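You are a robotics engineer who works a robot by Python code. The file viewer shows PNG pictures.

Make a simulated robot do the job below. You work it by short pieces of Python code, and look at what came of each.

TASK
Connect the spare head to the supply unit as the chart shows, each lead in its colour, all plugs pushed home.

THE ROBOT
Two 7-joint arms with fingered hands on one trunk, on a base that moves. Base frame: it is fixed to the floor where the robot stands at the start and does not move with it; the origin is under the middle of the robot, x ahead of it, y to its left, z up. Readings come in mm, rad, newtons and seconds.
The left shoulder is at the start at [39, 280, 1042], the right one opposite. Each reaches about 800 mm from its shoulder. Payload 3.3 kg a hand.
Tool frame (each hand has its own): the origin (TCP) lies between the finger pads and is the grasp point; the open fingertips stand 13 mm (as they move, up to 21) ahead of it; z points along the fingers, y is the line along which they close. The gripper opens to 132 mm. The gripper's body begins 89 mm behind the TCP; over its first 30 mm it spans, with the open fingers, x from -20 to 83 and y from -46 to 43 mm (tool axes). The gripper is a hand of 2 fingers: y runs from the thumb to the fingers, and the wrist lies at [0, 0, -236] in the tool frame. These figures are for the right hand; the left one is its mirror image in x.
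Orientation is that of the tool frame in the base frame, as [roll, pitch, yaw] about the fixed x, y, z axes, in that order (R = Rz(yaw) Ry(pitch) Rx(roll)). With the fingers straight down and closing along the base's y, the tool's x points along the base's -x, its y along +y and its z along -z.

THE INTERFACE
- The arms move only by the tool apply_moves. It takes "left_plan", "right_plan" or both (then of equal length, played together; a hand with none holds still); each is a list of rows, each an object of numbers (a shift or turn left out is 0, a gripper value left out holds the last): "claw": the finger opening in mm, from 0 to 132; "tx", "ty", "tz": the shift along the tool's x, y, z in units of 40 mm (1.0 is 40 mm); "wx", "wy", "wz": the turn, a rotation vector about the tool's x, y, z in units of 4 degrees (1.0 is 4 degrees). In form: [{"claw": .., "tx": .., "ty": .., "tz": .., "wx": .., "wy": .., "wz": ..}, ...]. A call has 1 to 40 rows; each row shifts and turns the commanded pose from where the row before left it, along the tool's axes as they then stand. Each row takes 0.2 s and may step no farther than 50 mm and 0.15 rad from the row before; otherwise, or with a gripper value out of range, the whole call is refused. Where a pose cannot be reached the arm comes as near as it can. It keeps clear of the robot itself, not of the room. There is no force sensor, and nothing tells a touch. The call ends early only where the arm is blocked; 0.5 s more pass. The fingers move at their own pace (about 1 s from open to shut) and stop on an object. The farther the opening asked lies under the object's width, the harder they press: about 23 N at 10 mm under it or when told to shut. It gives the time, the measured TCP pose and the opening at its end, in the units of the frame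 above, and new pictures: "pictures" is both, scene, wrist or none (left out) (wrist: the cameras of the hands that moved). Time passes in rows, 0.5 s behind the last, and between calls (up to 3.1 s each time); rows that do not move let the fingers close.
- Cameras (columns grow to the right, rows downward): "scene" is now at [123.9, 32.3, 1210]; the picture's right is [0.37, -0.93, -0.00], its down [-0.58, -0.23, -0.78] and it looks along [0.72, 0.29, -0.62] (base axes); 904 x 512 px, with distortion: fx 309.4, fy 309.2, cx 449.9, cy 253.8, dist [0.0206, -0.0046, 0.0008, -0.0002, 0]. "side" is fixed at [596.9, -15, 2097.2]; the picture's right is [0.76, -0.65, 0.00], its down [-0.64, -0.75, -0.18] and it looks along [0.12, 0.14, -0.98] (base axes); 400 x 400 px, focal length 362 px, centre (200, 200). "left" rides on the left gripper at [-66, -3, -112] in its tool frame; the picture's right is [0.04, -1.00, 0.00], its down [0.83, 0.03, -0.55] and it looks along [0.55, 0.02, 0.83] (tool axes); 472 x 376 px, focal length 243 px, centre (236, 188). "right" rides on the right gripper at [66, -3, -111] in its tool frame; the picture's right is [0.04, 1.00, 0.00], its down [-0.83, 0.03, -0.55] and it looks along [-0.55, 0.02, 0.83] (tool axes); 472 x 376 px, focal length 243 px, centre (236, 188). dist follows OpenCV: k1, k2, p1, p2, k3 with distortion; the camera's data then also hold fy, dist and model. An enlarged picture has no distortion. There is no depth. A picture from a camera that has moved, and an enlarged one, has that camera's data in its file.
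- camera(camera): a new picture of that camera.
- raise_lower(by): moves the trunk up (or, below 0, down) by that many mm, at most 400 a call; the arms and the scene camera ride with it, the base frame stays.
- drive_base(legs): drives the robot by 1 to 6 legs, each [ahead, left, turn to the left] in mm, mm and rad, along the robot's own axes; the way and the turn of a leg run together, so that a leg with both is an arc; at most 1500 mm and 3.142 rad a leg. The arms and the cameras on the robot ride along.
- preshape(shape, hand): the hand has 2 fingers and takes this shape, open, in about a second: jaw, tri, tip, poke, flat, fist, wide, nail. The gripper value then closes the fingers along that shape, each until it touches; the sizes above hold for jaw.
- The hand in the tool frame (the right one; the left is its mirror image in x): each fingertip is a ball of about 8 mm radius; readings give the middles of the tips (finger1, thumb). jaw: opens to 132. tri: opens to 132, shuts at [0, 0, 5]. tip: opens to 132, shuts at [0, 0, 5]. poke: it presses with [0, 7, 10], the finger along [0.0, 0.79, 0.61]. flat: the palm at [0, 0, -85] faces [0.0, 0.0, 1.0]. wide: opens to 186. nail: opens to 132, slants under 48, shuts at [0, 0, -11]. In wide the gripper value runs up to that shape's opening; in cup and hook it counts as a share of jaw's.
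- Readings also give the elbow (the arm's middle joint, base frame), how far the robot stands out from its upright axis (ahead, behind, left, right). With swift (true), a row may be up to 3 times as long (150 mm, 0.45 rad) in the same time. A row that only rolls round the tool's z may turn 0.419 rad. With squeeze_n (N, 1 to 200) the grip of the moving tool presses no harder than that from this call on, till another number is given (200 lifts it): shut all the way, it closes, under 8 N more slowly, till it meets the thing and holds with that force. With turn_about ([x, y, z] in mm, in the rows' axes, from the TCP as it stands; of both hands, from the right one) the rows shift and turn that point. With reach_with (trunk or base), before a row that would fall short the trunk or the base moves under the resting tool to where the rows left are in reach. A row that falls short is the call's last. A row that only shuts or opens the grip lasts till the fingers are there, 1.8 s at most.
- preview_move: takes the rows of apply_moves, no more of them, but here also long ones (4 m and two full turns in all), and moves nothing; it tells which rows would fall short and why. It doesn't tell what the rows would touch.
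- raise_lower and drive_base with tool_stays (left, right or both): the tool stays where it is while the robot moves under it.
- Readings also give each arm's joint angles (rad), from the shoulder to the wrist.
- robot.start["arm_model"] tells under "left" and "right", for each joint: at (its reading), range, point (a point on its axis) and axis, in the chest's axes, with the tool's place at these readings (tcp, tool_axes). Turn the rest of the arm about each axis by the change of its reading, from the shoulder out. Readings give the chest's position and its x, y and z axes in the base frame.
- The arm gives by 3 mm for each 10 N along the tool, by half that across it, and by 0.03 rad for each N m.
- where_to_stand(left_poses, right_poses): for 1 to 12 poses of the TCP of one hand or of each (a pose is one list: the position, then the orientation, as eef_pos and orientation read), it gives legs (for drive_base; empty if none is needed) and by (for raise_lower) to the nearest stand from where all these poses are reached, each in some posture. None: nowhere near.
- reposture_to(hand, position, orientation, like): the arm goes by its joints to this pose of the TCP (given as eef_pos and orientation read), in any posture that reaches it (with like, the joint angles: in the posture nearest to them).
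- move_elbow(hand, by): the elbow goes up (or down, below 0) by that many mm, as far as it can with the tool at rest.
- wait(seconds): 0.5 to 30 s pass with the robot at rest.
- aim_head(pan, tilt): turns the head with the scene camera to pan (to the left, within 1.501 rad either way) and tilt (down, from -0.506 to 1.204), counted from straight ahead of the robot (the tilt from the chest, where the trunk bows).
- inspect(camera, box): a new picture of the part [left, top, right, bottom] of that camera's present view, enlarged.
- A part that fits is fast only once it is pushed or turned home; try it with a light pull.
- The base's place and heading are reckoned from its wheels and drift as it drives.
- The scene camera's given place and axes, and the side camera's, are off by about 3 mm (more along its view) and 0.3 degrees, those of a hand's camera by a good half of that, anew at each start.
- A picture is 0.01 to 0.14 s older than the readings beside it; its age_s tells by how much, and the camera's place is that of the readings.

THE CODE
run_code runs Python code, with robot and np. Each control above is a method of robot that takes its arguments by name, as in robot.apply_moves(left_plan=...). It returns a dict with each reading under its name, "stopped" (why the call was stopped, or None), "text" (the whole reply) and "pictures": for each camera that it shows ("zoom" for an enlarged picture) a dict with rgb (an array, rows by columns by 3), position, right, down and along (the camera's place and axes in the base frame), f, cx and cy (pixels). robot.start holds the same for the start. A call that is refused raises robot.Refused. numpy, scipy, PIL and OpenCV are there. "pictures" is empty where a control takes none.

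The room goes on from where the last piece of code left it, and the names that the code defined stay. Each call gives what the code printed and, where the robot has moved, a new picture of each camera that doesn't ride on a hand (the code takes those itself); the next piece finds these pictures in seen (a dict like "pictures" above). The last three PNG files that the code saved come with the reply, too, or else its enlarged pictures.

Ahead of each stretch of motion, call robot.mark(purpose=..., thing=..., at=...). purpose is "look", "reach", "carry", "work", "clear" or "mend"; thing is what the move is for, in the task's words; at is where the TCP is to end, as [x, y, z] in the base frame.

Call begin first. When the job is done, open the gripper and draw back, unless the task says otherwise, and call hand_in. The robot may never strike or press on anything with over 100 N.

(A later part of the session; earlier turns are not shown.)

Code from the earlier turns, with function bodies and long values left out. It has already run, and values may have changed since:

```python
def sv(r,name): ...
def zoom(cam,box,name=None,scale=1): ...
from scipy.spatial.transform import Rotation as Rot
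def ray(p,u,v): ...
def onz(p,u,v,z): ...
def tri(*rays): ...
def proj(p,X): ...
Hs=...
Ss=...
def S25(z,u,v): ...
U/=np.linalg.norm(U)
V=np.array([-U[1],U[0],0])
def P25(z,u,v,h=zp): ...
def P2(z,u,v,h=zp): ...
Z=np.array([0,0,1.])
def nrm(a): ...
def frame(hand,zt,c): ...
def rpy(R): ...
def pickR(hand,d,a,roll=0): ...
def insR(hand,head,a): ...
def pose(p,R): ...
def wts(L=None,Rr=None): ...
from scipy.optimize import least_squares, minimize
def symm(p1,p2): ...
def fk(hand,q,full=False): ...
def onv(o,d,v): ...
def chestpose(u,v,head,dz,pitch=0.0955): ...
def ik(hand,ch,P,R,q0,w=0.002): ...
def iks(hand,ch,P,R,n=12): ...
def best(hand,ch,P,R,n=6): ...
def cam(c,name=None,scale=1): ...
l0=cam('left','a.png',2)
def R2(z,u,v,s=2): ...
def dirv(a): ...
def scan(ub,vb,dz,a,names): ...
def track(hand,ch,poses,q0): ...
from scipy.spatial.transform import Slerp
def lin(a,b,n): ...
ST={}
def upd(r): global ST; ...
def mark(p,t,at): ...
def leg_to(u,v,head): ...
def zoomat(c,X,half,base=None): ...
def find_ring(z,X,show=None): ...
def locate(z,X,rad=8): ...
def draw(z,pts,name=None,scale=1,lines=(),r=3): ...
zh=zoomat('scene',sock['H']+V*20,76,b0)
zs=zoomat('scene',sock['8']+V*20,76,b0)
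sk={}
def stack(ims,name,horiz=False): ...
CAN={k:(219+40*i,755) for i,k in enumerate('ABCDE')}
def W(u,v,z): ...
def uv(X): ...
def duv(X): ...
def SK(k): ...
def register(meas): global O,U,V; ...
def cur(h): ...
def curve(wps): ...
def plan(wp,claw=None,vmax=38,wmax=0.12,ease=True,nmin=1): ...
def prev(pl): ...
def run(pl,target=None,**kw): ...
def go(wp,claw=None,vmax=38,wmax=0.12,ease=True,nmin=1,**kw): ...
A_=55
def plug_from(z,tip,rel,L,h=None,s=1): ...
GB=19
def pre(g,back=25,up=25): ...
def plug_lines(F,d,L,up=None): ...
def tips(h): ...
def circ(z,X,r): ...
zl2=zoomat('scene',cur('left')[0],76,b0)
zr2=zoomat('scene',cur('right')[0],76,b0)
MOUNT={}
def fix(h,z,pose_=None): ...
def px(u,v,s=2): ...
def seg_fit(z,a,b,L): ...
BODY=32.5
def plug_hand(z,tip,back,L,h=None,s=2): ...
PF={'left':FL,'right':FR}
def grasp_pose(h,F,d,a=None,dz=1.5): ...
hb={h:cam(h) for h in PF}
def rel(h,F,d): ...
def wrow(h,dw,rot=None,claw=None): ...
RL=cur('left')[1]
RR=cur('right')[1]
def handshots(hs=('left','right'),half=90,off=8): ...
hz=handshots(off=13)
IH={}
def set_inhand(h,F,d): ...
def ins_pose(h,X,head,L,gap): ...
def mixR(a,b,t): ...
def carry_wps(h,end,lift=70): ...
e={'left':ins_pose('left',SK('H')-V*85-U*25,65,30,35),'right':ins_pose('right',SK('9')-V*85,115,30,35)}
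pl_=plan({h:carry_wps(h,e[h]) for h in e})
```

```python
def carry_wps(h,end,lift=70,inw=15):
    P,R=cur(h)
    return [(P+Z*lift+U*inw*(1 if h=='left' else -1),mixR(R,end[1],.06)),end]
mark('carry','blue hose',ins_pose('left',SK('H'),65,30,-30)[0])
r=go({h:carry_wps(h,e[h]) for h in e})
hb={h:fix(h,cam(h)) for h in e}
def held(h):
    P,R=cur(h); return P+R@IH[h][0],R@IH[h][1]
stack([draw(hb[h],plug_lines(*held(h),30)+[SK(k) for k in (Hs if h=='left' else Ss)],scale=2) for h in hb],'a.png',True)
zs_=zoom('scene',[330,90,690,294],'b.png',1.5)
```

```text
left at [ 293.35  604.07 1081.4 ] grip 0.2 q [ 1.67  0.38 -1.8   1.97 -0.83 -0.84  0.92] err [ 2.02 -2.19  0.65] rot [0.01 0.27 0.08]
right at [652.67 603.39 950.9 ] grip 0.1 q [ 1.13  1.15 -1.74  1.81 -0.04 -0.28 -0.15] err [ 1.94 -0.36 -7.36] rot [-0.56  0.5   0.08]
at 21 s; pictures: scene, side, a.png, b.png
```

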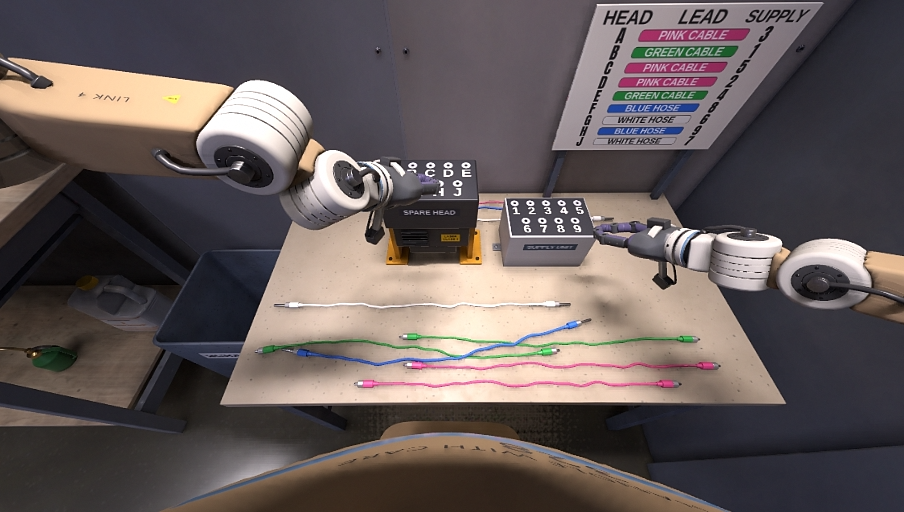

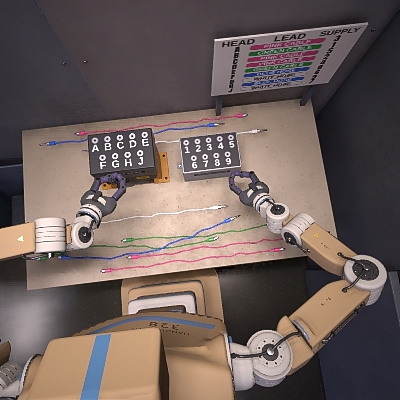

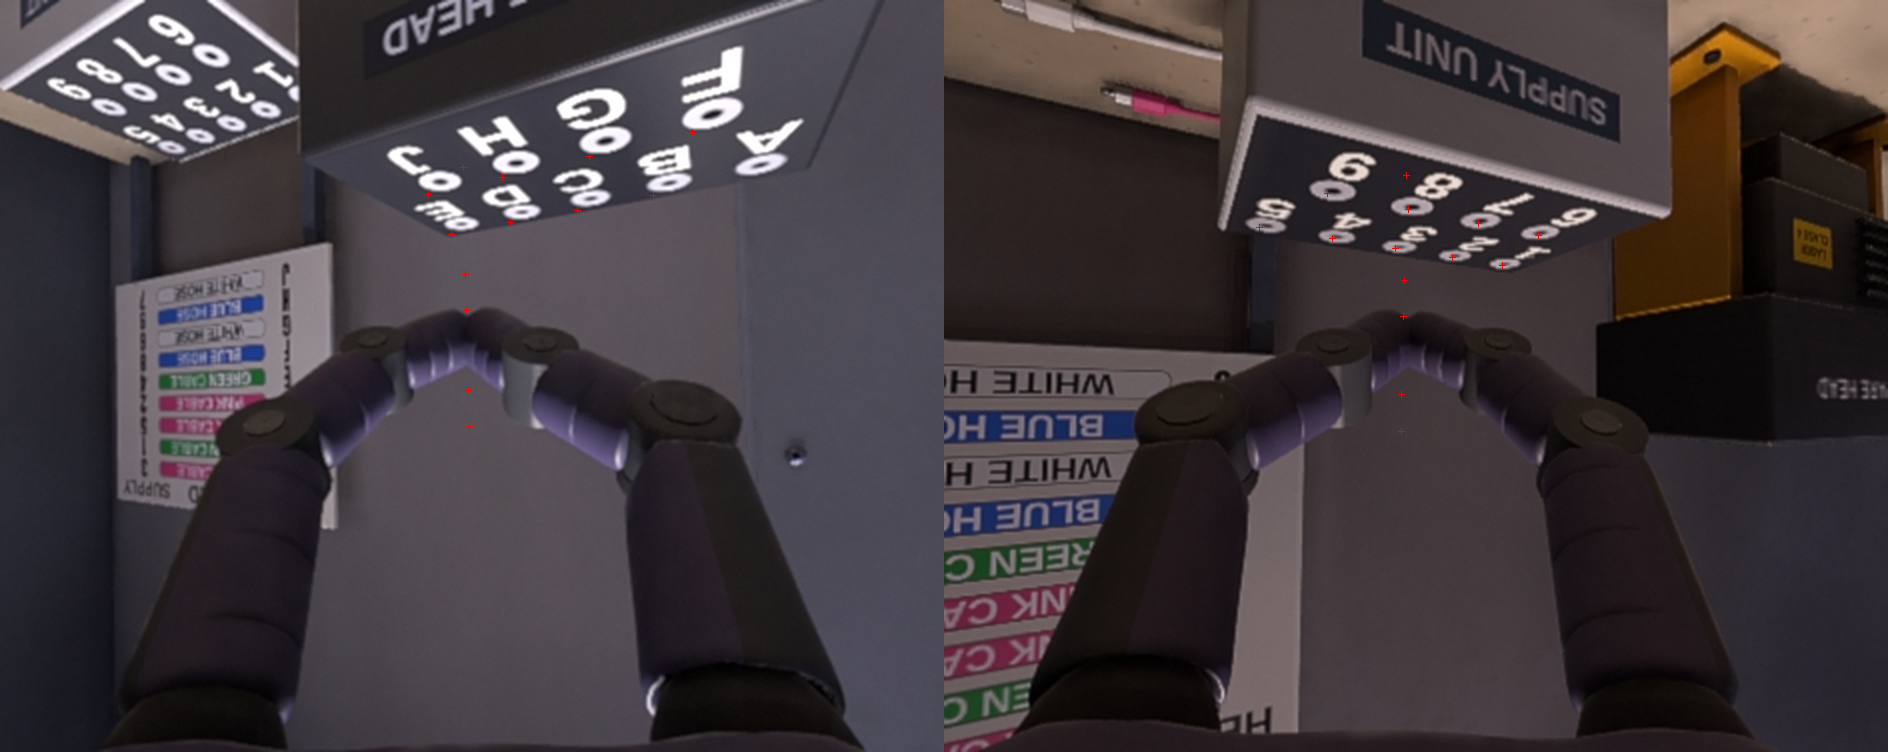

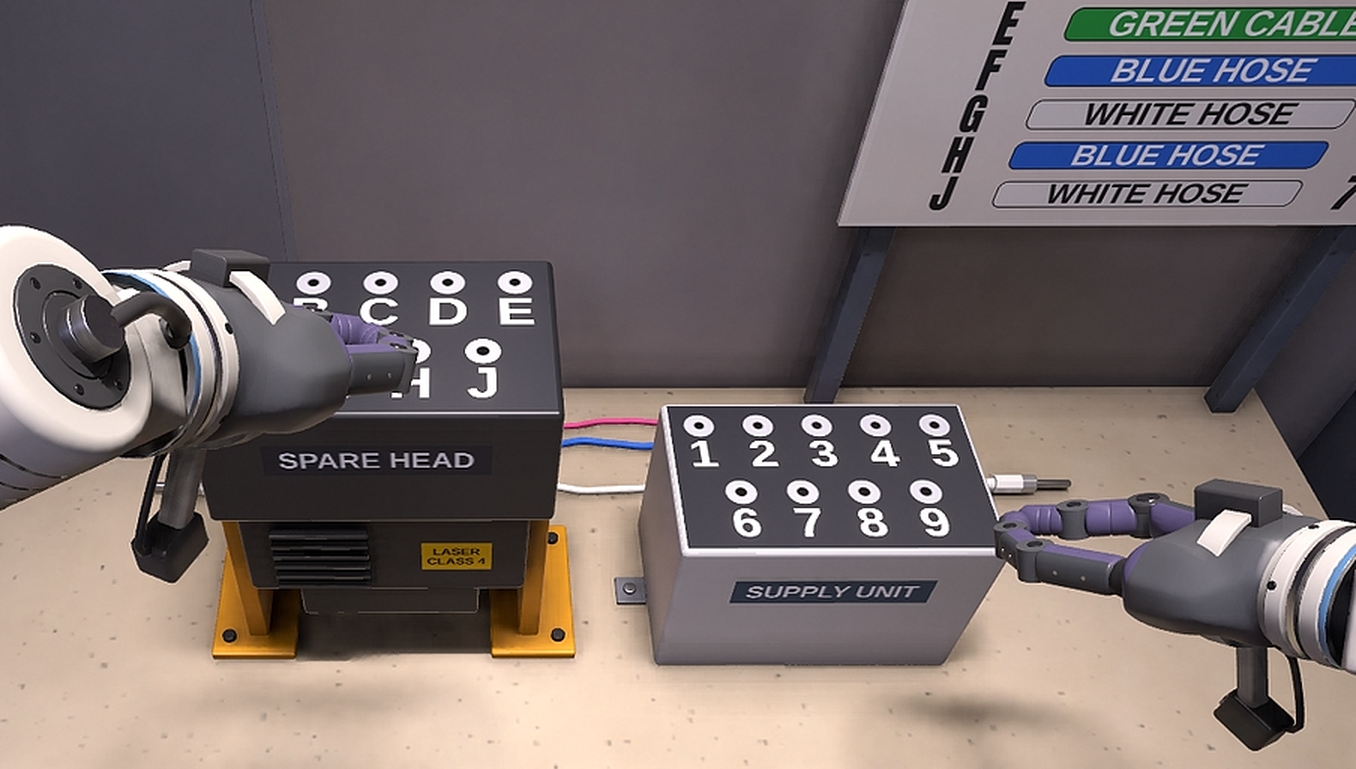

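```python
print(ST['left_fingertips'],ST['right_fingertips'])
from scipy.ndimage import map_coordinates as mc
def edge_row(z,y,x0,x1):
    g=np.array(z['rgb']).astype(float).sum(2); xs=np.linspace(x0,x1,200); v=mc(g,[np.full(200,y),xs],order=1)
    a,b=v[:15].mean(),v[-15:].mean(); i=np.argmax((v-(a+b)/2)*np.sign(b-a)>0); return xs[i]
print([ (y,round(edge_row(l0,y,108,120),2)) for y in range(168,182,2)])
im=draw(l0,[],scale=6); P0=np.array(robot.start['left_eef_pos']); R0=Rot.from_euler('xyz',robot.start['left_orientation']).as_matrix()
l0f=fix('left',l0,(P0,R0)); t0=[P0+R0@np.array(t) for t in robot.start['left_fingertips']]
im=draw(l0f,t0,scale=6,lines=[circ(l0f,t,8) for t in t0])
stack([im.crop((400,880,800,1200)),im.crop((2050,820,2450,1140))],'a.png',True)
# socket fits from the hand cameras
def pnp_shift(z,keys,guess):
    sc={k:None for k in keys}; rays=[]
    for k in keys:
        X,s=locate(z,SK(k)+guess,4); rays.append((k,X,s))
    o=z['position']
    def f(p):
        r=[]
        for k,X,s in rays:
            Q=SK(k)+U*p[0]+V*p[1]+Z*p[2]; r+=list(proj(z,Q)-proj(z,X))
        return r
    s=least_squares(f,duv(guess),loss='soft_l1'); print('shift',s.x,'rms px %.2f'%np.sqrt(np.mean(s.fun**2)),[int(x[2]) for x in rays]); return U*s.x[0]+V*s.x[1]+Z*s.x[2]
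zL=fix('left',zoom('left',[180,10,410,130])); zR=fix('right',zoom('right',[140,60,320,150]))
dL=pnp_shift(zL,list(Hs),-U*6-Z*6); dR=pnp_shift(zR,list(Ss),-U*2-Z*1.5)
stack([draw(zL,[SK(k)+dL for k in Hs],scale=2),draw(zR,[SK(k)+dR for k in Ss],scale=2)],'b.png',True)
b0=cam('scene'); zl=zoomat('scene',W(-10,410,745),76,b0); zr=zoomat('scene',W(610,470,745),76,b0)
stack([draw(zl,[]),draw(zr,[])],'c.png')
```

```text
[[0.7, 5.4, 4.5], [-0.4, -5.3, 4.9]] [[0.0, 3.7, 4.3], [-0.3, -4.9, 3.9]]
[(168, np.float64(113.19)), (170, np.float64(113.91)), (172, np.float64(114.21)), (174, np.float64(114.21)), (176, np.float64(114.15)), (178, np.float64(113.85)), (180, np.float64(113.19))]
shift [-7.4  -0.67 -4.82] rms px 0.52 [318, 319, 317, 299, 291, 404, 420, 403, 389]
shift [-3.79  3.15 -2.67] rms px 0.46 [342, 361, 378, 405, 415, 441, 468, 485, 496]
at 21 s; pictures: a.png, b.png, c.png
```

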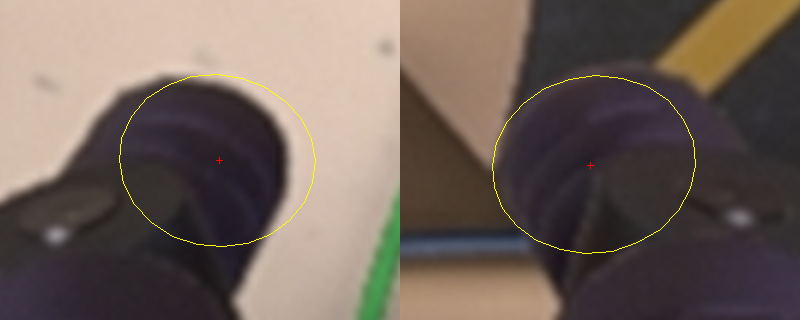

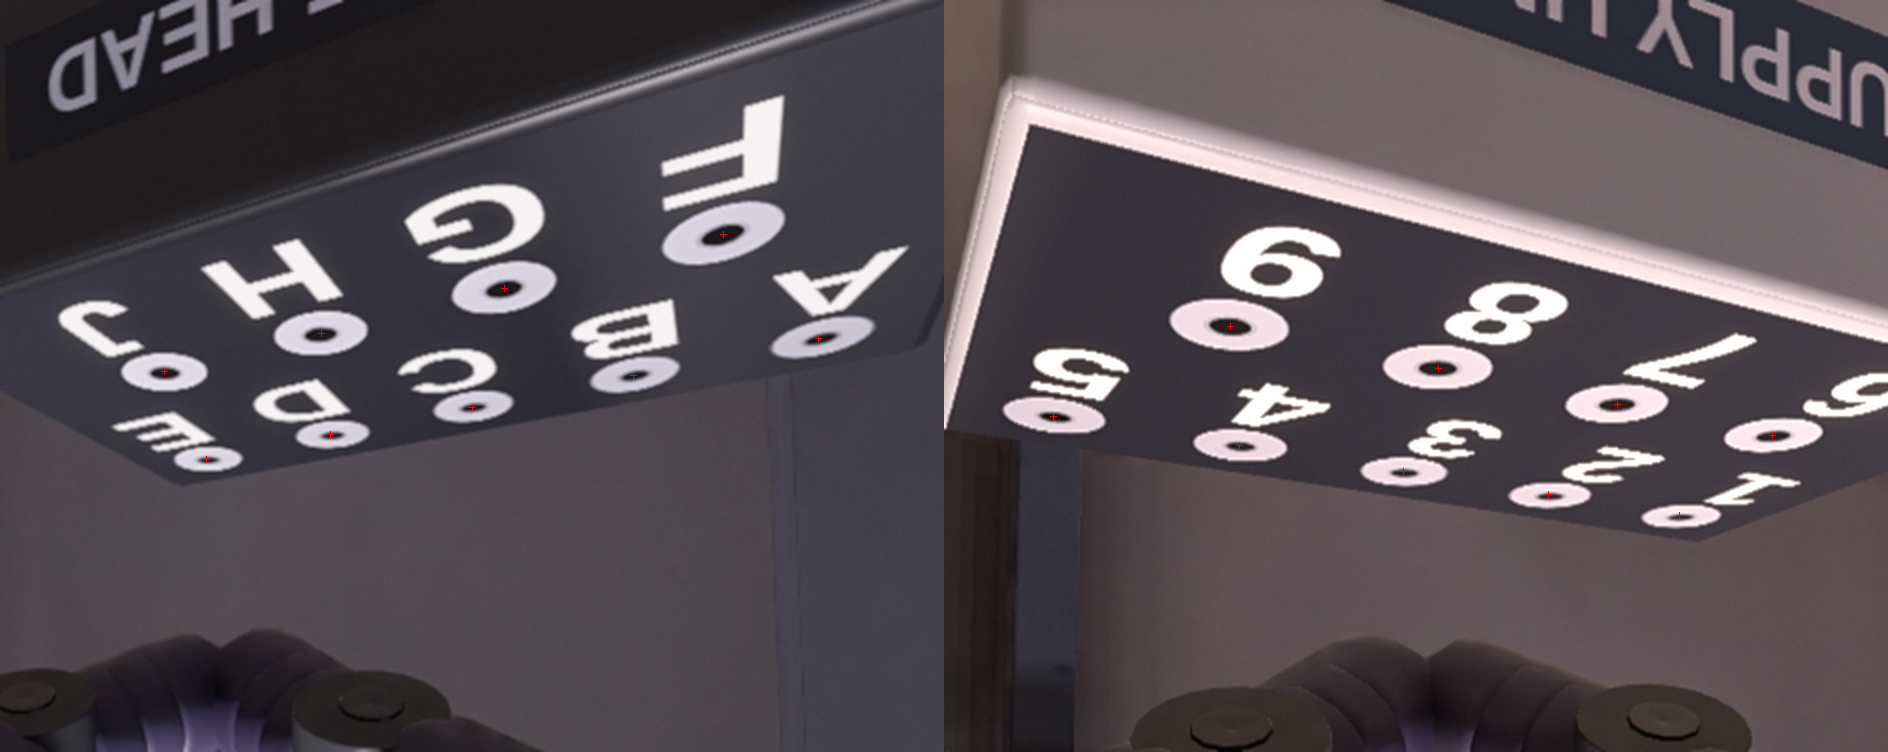

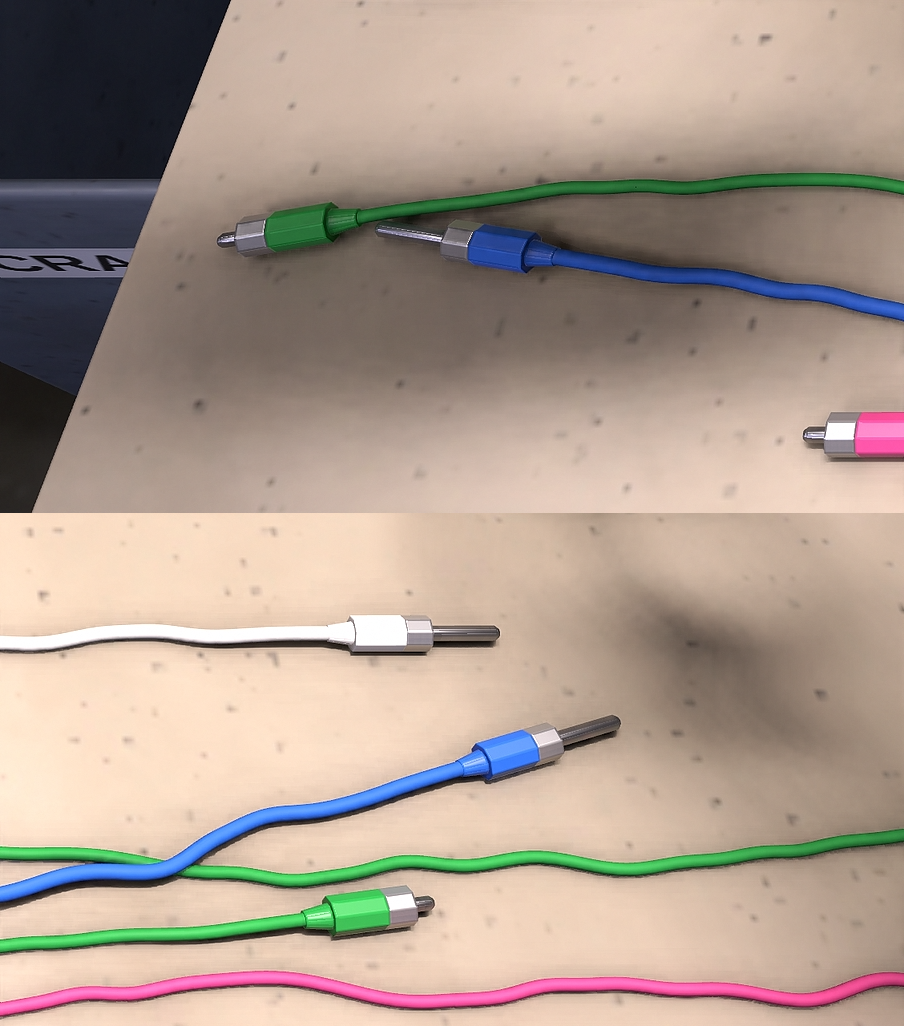

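```python
for h in MOUNT: MOUNT[h][0]=MOUNT[h][0]+MOUNT[h][1][:,2]*2.7
dL=dL+zL['along']*2.7; dR=dR+zR['along']*2.7
hand_sock={k:SK(k)+(dL if k in Hs else dR) for k in CAN}
obs=[(zh if k in Hs else zs,proj(zh if k in Hs else zs,sk[k]),hand_sock[k],1/3) for k in CAN if k!='5']
obs+=[(zl2,np.array(px(494,438,1.5)),W(-50.2,371,745),1.),(zr2,np.array(px(850,1178-769,1.5)),W(670.9,487.5,744.5),1.)]
SC=np.zeros(6)
def sfix(z,p=None):
    p=SC if p is None else p
    z=dict(z); M=np.column_stack([z['right'],z['down'],z['along']])
    z['position']=z['position']+M@p[:3]; z['right'],z['down'],z['along']=(M@Rot.from_rotvec(np.radians(p[3:])).as_matrix()).T; return z
def f(p):
    r=[]
    for z,x,X,w in obs: r+=list(w*(proj(sfix(z,p),X)-x)/2.5/1.3)
    return np.r_[r,p[:2]/3,p[2]/4,p[3:]/.35]
s=least_squares(f,np.zeros(6)); SC=s.x; print(SC,s.fun[-10:])
register(hand_sock); ZH=990.5; ZS=870.; ZP=744.5
print(dL,dR)
zl=sfix(zl); zr=sfix(zr)
FL=plug_from(zl,(375,229),(556,257),30); FR=plug_from(zr,(621,721-513),(459,768-513),30)
print('green cable by left plug',[uv(onz(zl,*p,740)) for p in [(450,206),(490,198),(530,191)]],'grasp',uv(FL[0]-FL[1]*19))
PF={'left':FL,'right':FR}
def grasp_pose(h,F,d,a=None,dz=1.0):
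    R=pickR(h,d,A_ if a is None else a); return F-d*GB+Z*dz-R@np.array([0,-0.5,5.]),R
gp={h:grasp_pose(h,*PF[h]) for h in PF}
def pre(g,back=10,up=25): return (g[0]-g[1][:,2]*back+Z*up,g[1])
def reach_wps(h,g,up=70):
    p=pre(g); return [(p[0]+Z*up,mixR(cur(h)[1],g[1],.92)),p]
pl_=plan({h:reach_wps(h,gp[h]) for h in gp},{'left':23,'right':26}); prev(pl_)
```

```text
[-2.    0.45  5.14  0.2  -0.2  -0.34] [ 0.34 -0.04 -0.58  0.08 -0.67  0.15  1.29  0.58 -0.56 -0.96]
frame [  7.23 -18.89   0.  ] -30.64819824086369 res {'A': [-0.3, 0.6], 'B': [-0.3, 0.2], 'C': [-0.3, -0.3], 'D': [-0.3, -0.7], 'E': [-0.3, -1.2], 'F': [-1.0, 0.4], 'G': [-1.0, -0.0], 'H': [-1.0, -0.5], 'J': [-1.0, -0.9], '1': [0.9, 1.2], '2': [0.9, 0.7], '3': [0.9, 0.3], '4': [0.9, -0.2], '5': [0.9, -0.6], '6': [0.3, 0.9], '7': [0.3, 0.5], '8': [0.2, 0.1], '9': [0.2, -0.4]}
[-4.4   4.72 -4.89] [-1.37  7.35 -2.79]
len 72.5 ang 171.1 tip [-40.39 423.67 744.5 ]
len 73.2 ang 15.6 tip [680.51 490.49 744.5 ]
green cable by left plug [array([-16.6 , 433.96, 740.  ]), array([ -2., 437., 740.]), array([ 12.78, 439.66, 740.  ])] grasp [  8.28 416.06 744.5 ]
rows 20 | every row is in reach
left fingertips at the last pose, as now bent (base frame): [[228.0, 328.0, 780.0], [234.0, 335.0, 780.0]]
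right fingertips at the last pose, as now bent (base frame): [[788.0, 66.0, 780.0], [790.0, 75.0, 781.0]]
at 21 s; pictures: scene, side
```

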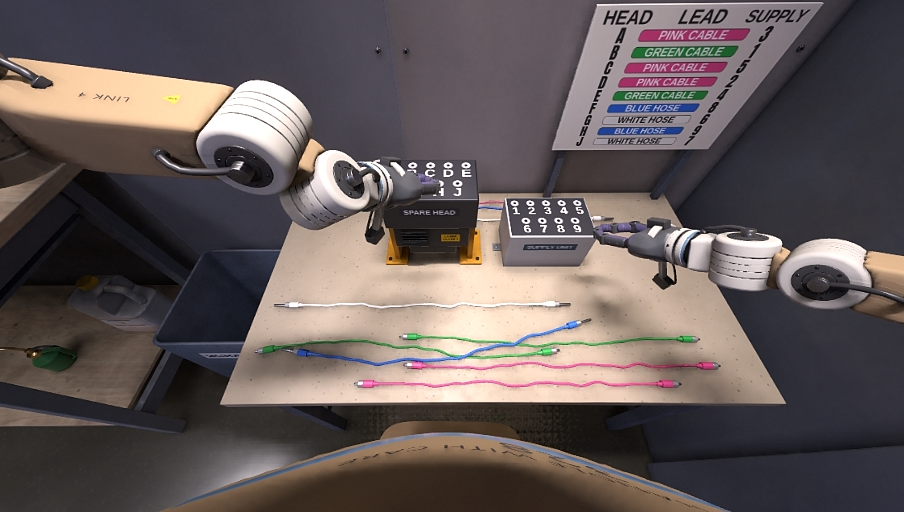

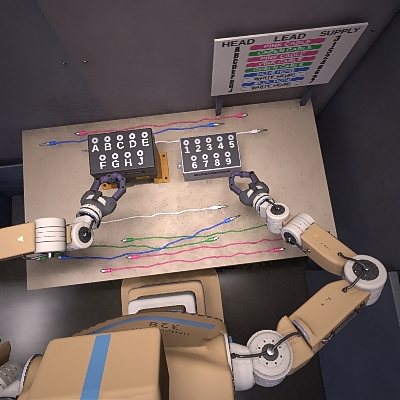

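```python
def read(h): return np.array(ST[h+'_eef_pos'],float),Rot.from_euler('xyz',ST[h+'_orientation']).as_matrix()
EST={h:read(h) for h in ('left','right')}
def cur(h): return EST[h]
def integ(h,rows):
    P,R=EST[h]
    for r in rows:
        P=P+R@np.array([r.get('tx',0),r.get('ty',0),r.get('tz',0)])*40
        R=R@Rot.from_rotvec(np.radians(4*np.array([r.get('wx',0),r.get('wy',0),r.get('wz',0)]))).as_matrix()
    return P,R
def run(pl,target=None,gain=None,**kw):
    n=len(next(iter(pl.values()))); assert n<=40,n
    r=upd(robot.apply_moves(**pl,**kw))
    for k in pl:
        h=k[:-5]; P,R=integ(h,pl[k]); Pm,Rm=read(h); dist=np.linalg.norm(P-EST[h][0])
        g=gain if gain is not None else (0.7 if dist>100 else 0.0)
        if r.get('stopped') or np.linalg.norm(Pm-P)>15: g=1.0; print('!! re-synced')
        dp=Pm-P; dr=Rot.from_matrix(Rm@R.T).as_rotvec()
        EST[h]=(P+g*dp,Rot.from_rotvec(g*dr).as_matrix()@R)
        print('%s read %s lag %s rot %s grip %.1f q %s'%(h,uv(Pm).round(1),duv(dp).round(1),duv(np.degrees(dr)).round(1),ST[h+'_grip_width'],np.array(ST[h+'_joint angles'])))
    return r
mark('mend','blue hose',gp['left'][0])
r=run(pl_)
def plugshots(PF,L,half=None):
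    out={}
    for h in PF:
        F,d=PF[h]; out[h]=fix(h,zoomat(h,F+d*(L-42)/2,half or 75,fix(h,cam(h))))
    stack([draw(out[h],plug_lines(*PF[h],L),scale=2) for h in out],'b.png',True); return out
def plug_lines(F,d,L): return [F+d*L,F,F-d*BODY]
hz=plugshots(PF,30)
```

```text
left read [ 14.6 413.5 782.4] lag [-2.1 -0.7 -0.4] rot [ 0.2 -0.3 -0.4] grip 23.2 q [ 1.25  0.06 -2.41  1.42 -1.3  -0.35 -0.13]
right read [625.7 473.3 785.6] lag [ 1.2 -1.1  2.8] rot [-0.2 -0.1 -0.2] grip 26.2 q [ 1.21 -0.07 -2.32  1.05 -1.3  -0.33 -0.5 ]
at 26 s; pictures: scene, side, b.png
```

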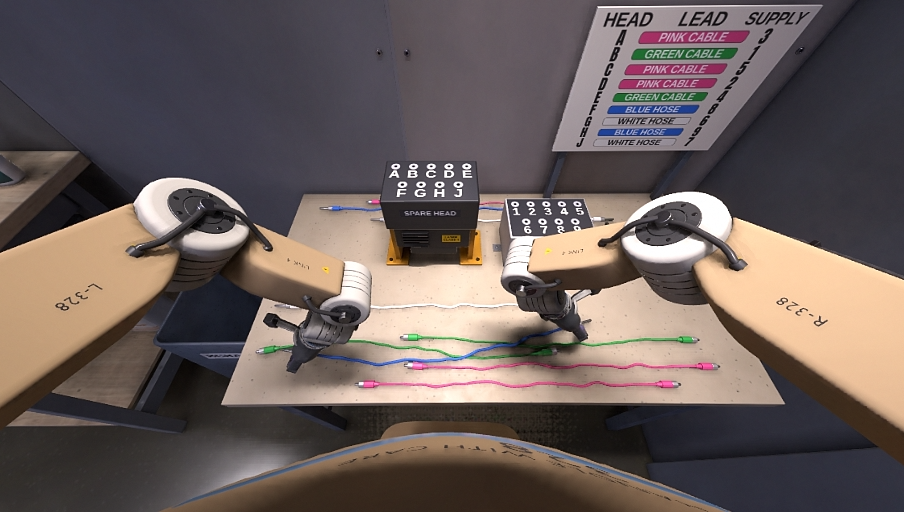

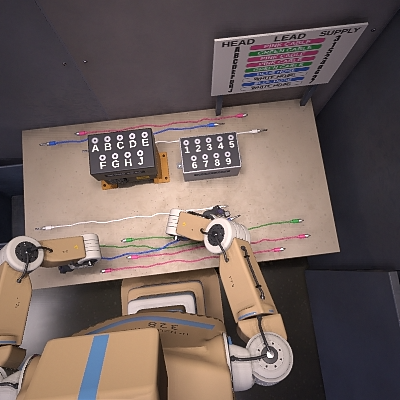

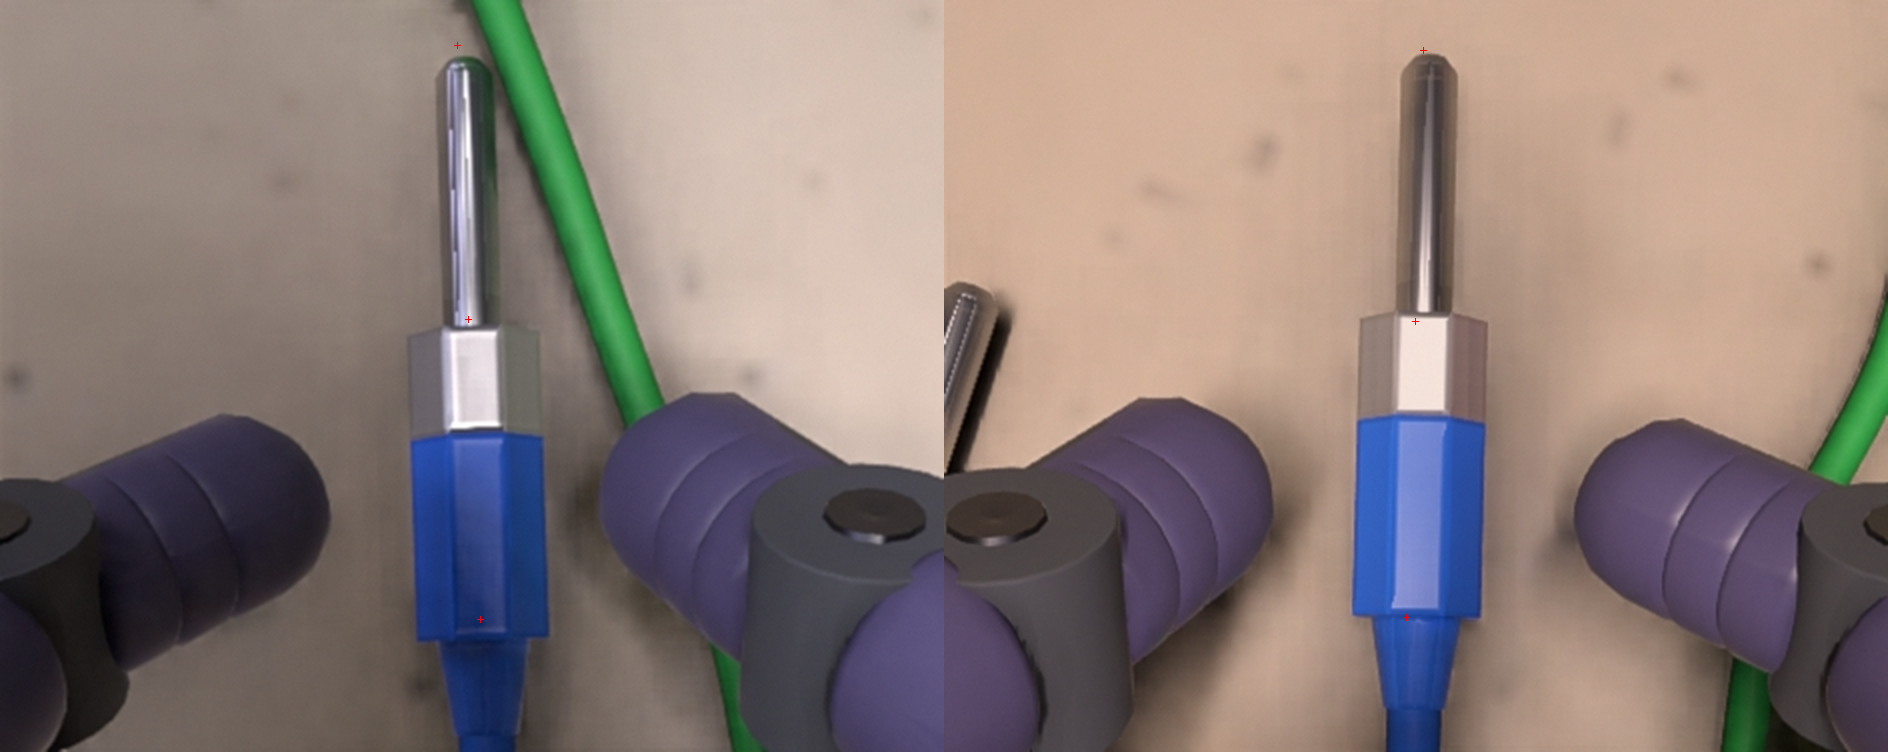

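```python
PF['left']=plug_hand(hz['left'],(463,56),(483,635),30); PF['right']=plug_hand(hz['right'],(1430-944,54),(1417-944,614),30)
gp={h:grasp_pose(h,*PF[h],dz=-0.5) for h in PF}
gp['left']=(gp['left'][0]-V*1.5,gp['left'][1])
print({h:uv(gp[h][0]) for h in gp})
mark('mend','blue hose',gp['left'][0])
r=go({h:[(gp[h][0]+Z*14,gp[h][1]),gp[h]] for h in gp},vmax=14)
print(ST['left_fingertips'],ST['right_fingertips'])
hz=plugshots(PF,30,90)
```

```text
h by scale 745.8 used 745.8 ang 170.8 tip [-38.33 423.93 745.85]
h by scale 742.4 used 742.4 ang 15.9 tip [680.61 489.76 742.43]
{'left': array([ 12.79, 413.63, 749.45]), 'right': array([630.87, 475.04, 746.02])}
left read [ 13.6 417.  754.9] lag [0.8 3.3 5.5] rot [ 0.8  0.4 -0. ] grip 24.2 q [ 1.15  0.05 -2.38  1.24 -1.28 -0.4  -0.25]
right read [630.  476.3 753.2] lag [-0.9  1.2  7.2] rot [ 0.5 -0.7 -0.1] grip 29.9 q [ 1.08 -0.08 -2.27  0.82 -1.24 -0.4  -0.68]
[[-0.1, 19.1, 4.4], [0.0, -19.0, 4.9]] [[0.0, 22.6, 3.6], [0.4, -20.0, 4.0]]
at 28 s; pictures: scene, side, b.png
```

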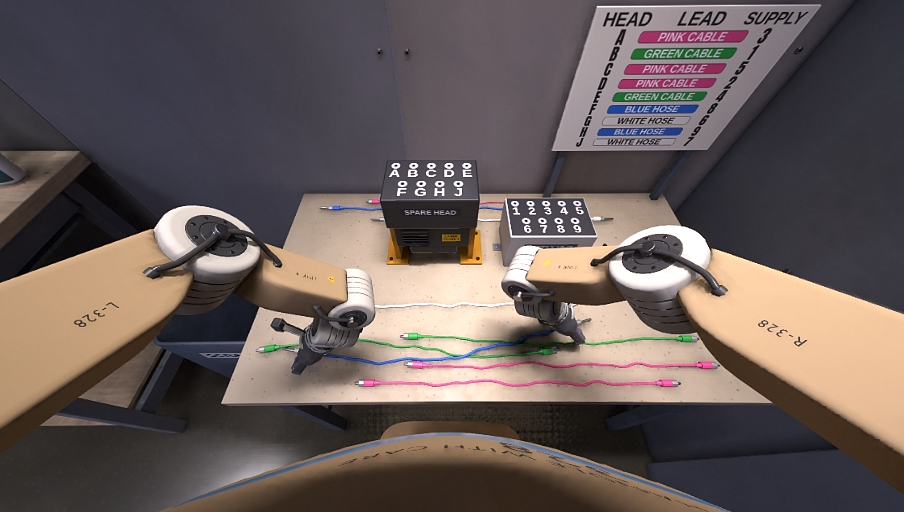

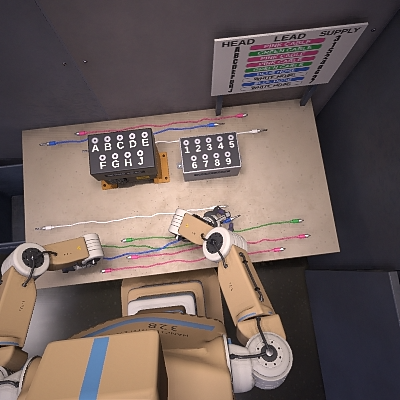

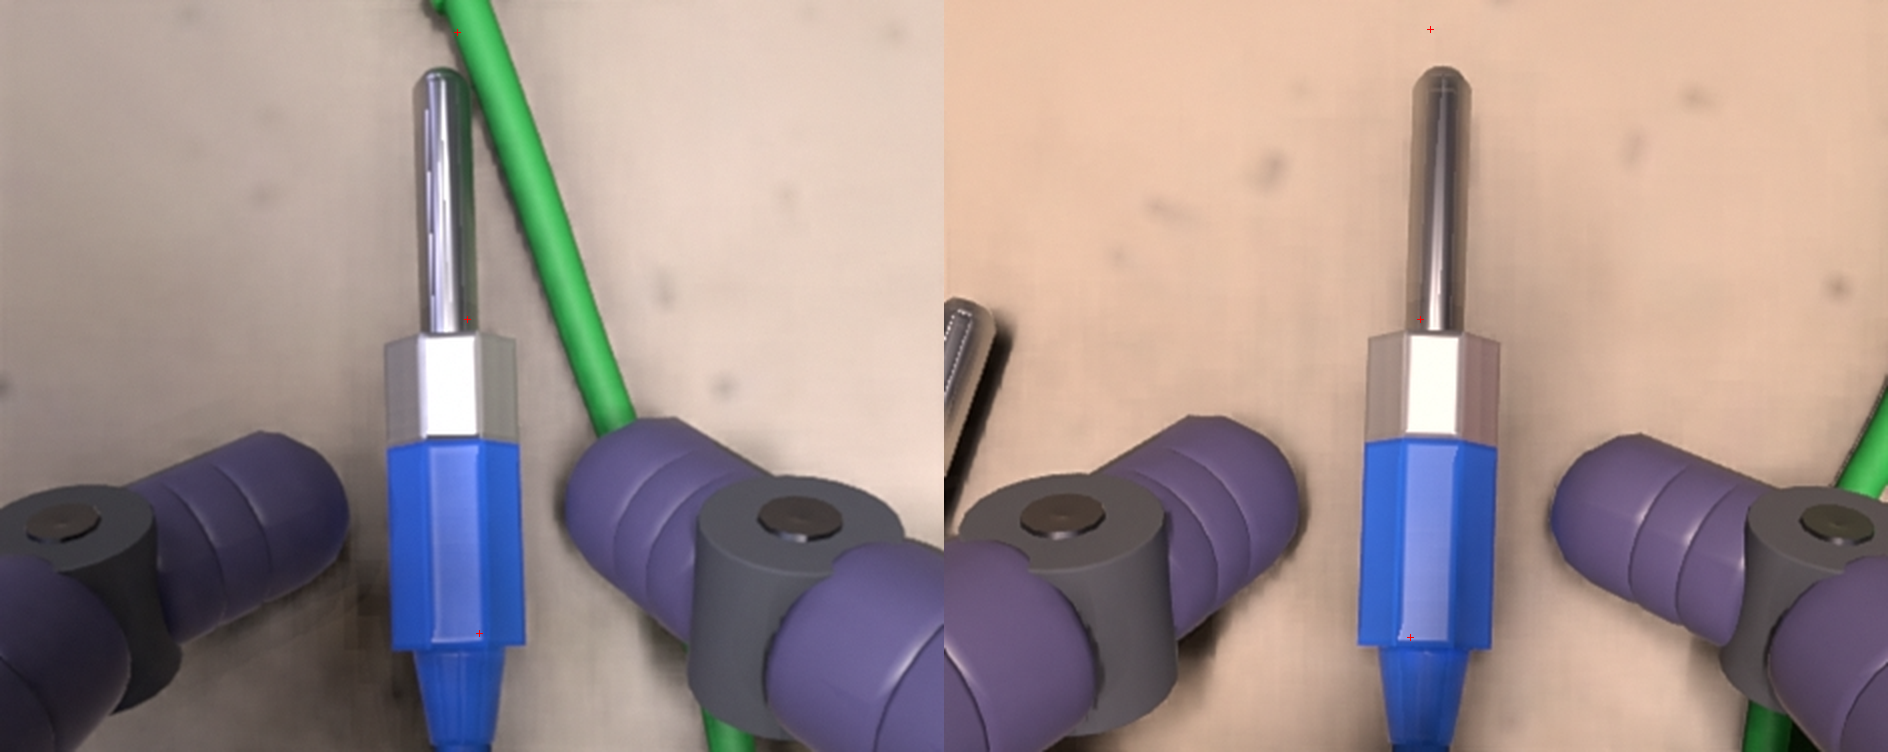

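```python
def tips(h):
    P,R=read(h); return [P+R@np.array(t) for t in ST[h+'_fingertips']]
b0=sfix(cam('scene'))
za_=[sfix(zoomat('scene',read(h)[0],50,b0)) for h in PF]
stack([draw(z,[],scale=1.3,lines=[circ(z,t,8) for t in tips(h)]) for z,h in zip(za_,PF)],'a.png')
zr3=zoom('side',[195,200,245,250],'c.png',2)
hb={h:fix(h,cam(h),read(h)) for h in PF}
stack([draw(hb[h],[],scale=2) for h in hb],'b.png',True)
for h,t,b in (('left',(440,67),(459,641)),('right',(1443-944,66),(1425-944,645))):
    z=fix(h,hz[h],read(h)); F,d=plug_hand(z,t,b,30); print([ (t_[2]-F[2]).round(1) for t_ in tips(h)])
```

```text
h by scale 745.6 used 745.6 ang 170.6 tip [-37.17 425.26 745.6 ]
[np.float64(5.5), np.float64(5.6)]
h by scale 743.7 used 743.7 ang 15.9 tip [679.56 489.35 743.67]
[np.float64(6.5), np.float64(6.6)]
at 28 s; pictures: a.png, c.png, b.png
```

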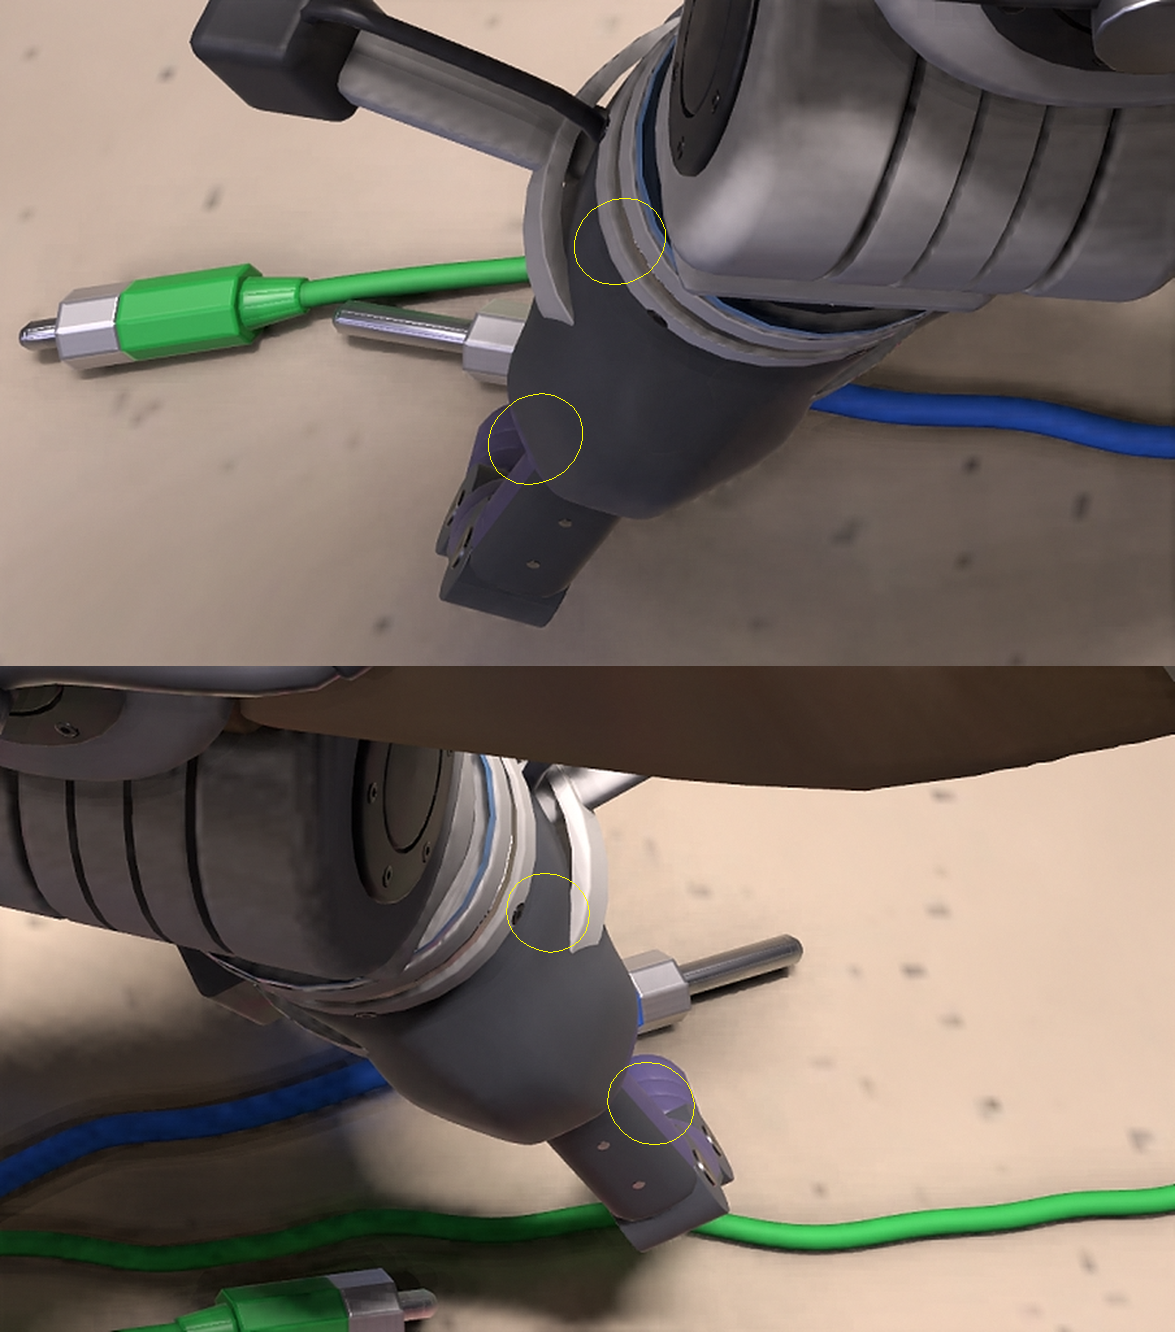

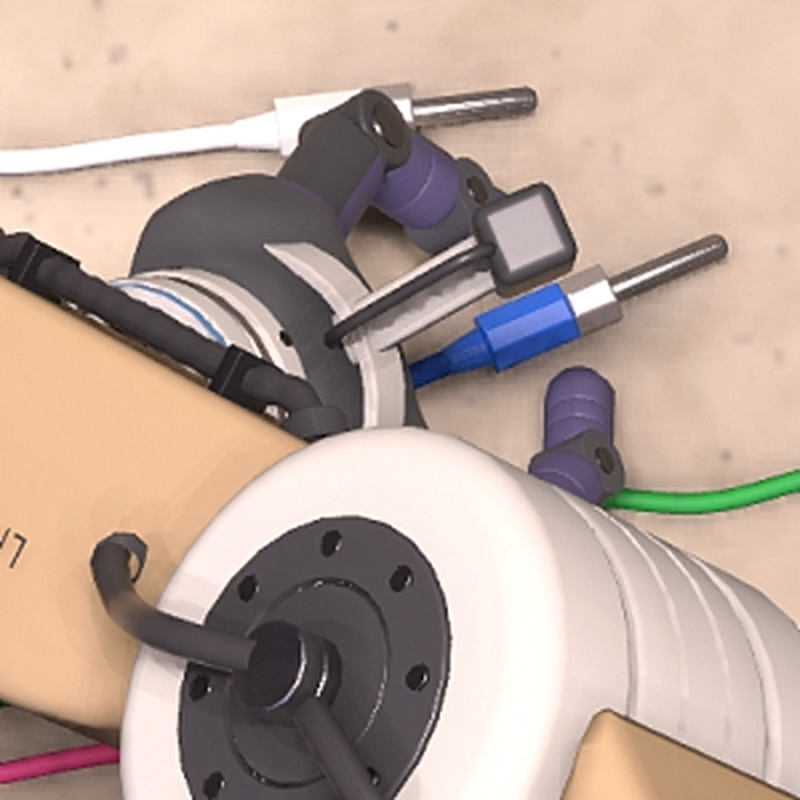

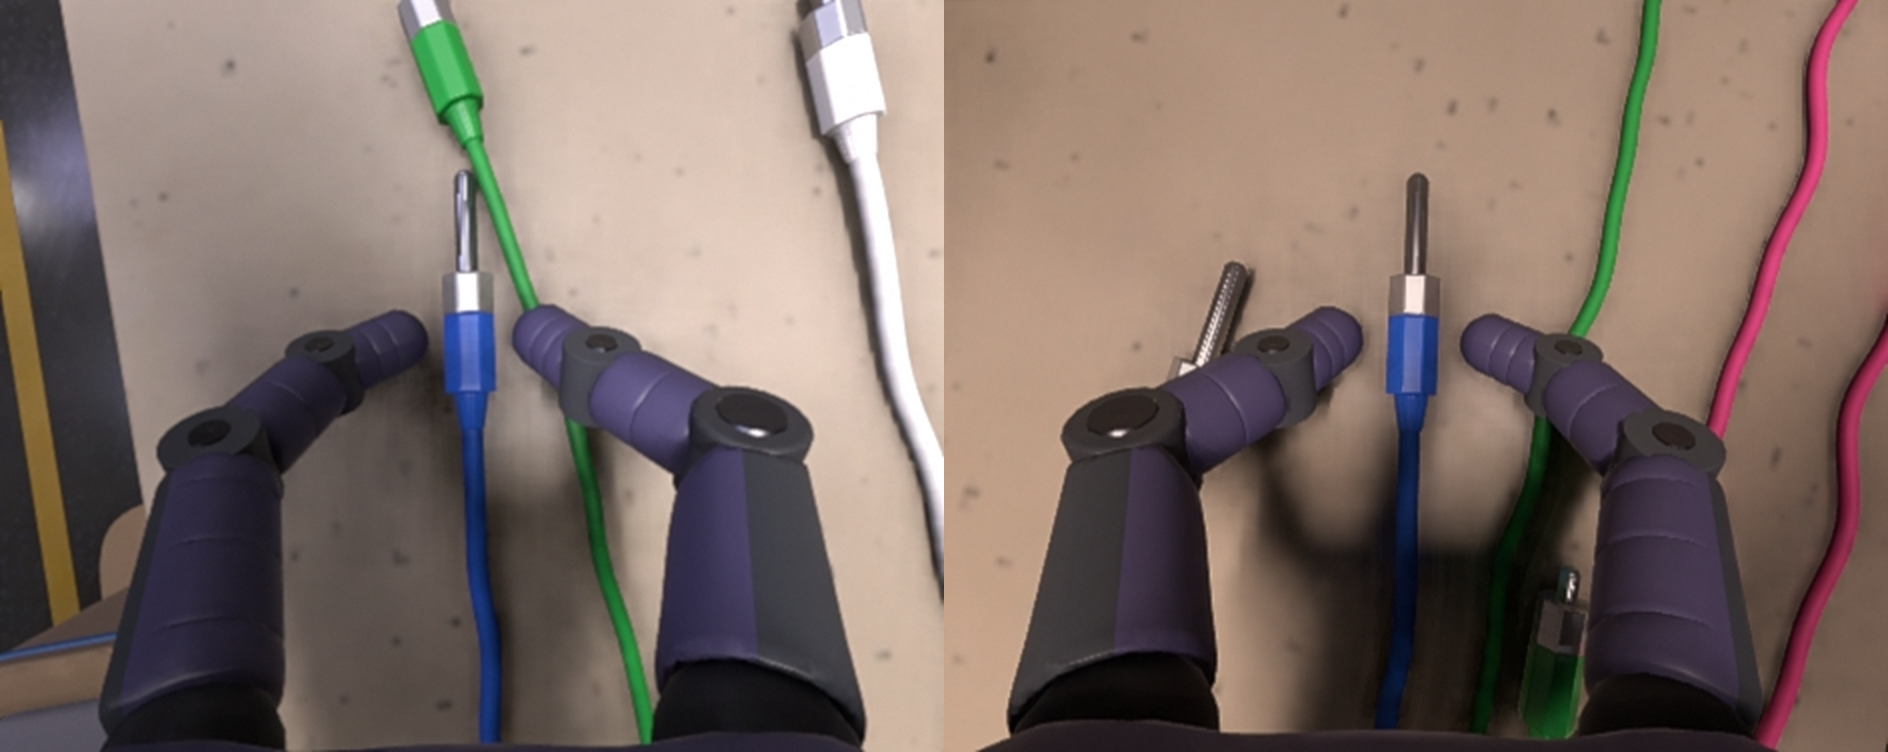

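```python
pl_={'left_plan':[wrow('left',Z*2.0,claw=15),{'claw':0},{}],'right_plan':[wrow('right',Z*4.5,claw=17),{'claw':0},{}]}
r=run(pl_,squeeze_n=12)
print(ST['left_fingertips'],ST['right_fingertips'])
hz=plugshots(PF,30,90)
```

```text
left read [ 13.6 417.1 755.2] lag [0.8 3.4 3.8] rot [ 0.8  0.4 -0.1] grip 11.9 q [ 1.15  0.06 -2.38  1.25 -1.28 -0.4  -0.24]
right read [629.7 478.7 753.7] lag [-1.2  3.7  3.2] rot [ 0.6 -0.1 -0. ] grip 17.6 q [ 1.09 -0.07 -2.26  0.85 -1.24 -0.41 -0.67]
[[0.3, 5.7, 3.8], [0.3, -18.0, 4.0]] [[0.2, 9.5, 2.1], [-0.8, -14.4, 3.6]]
at 29 s; pictures: scene, side, b.png
```

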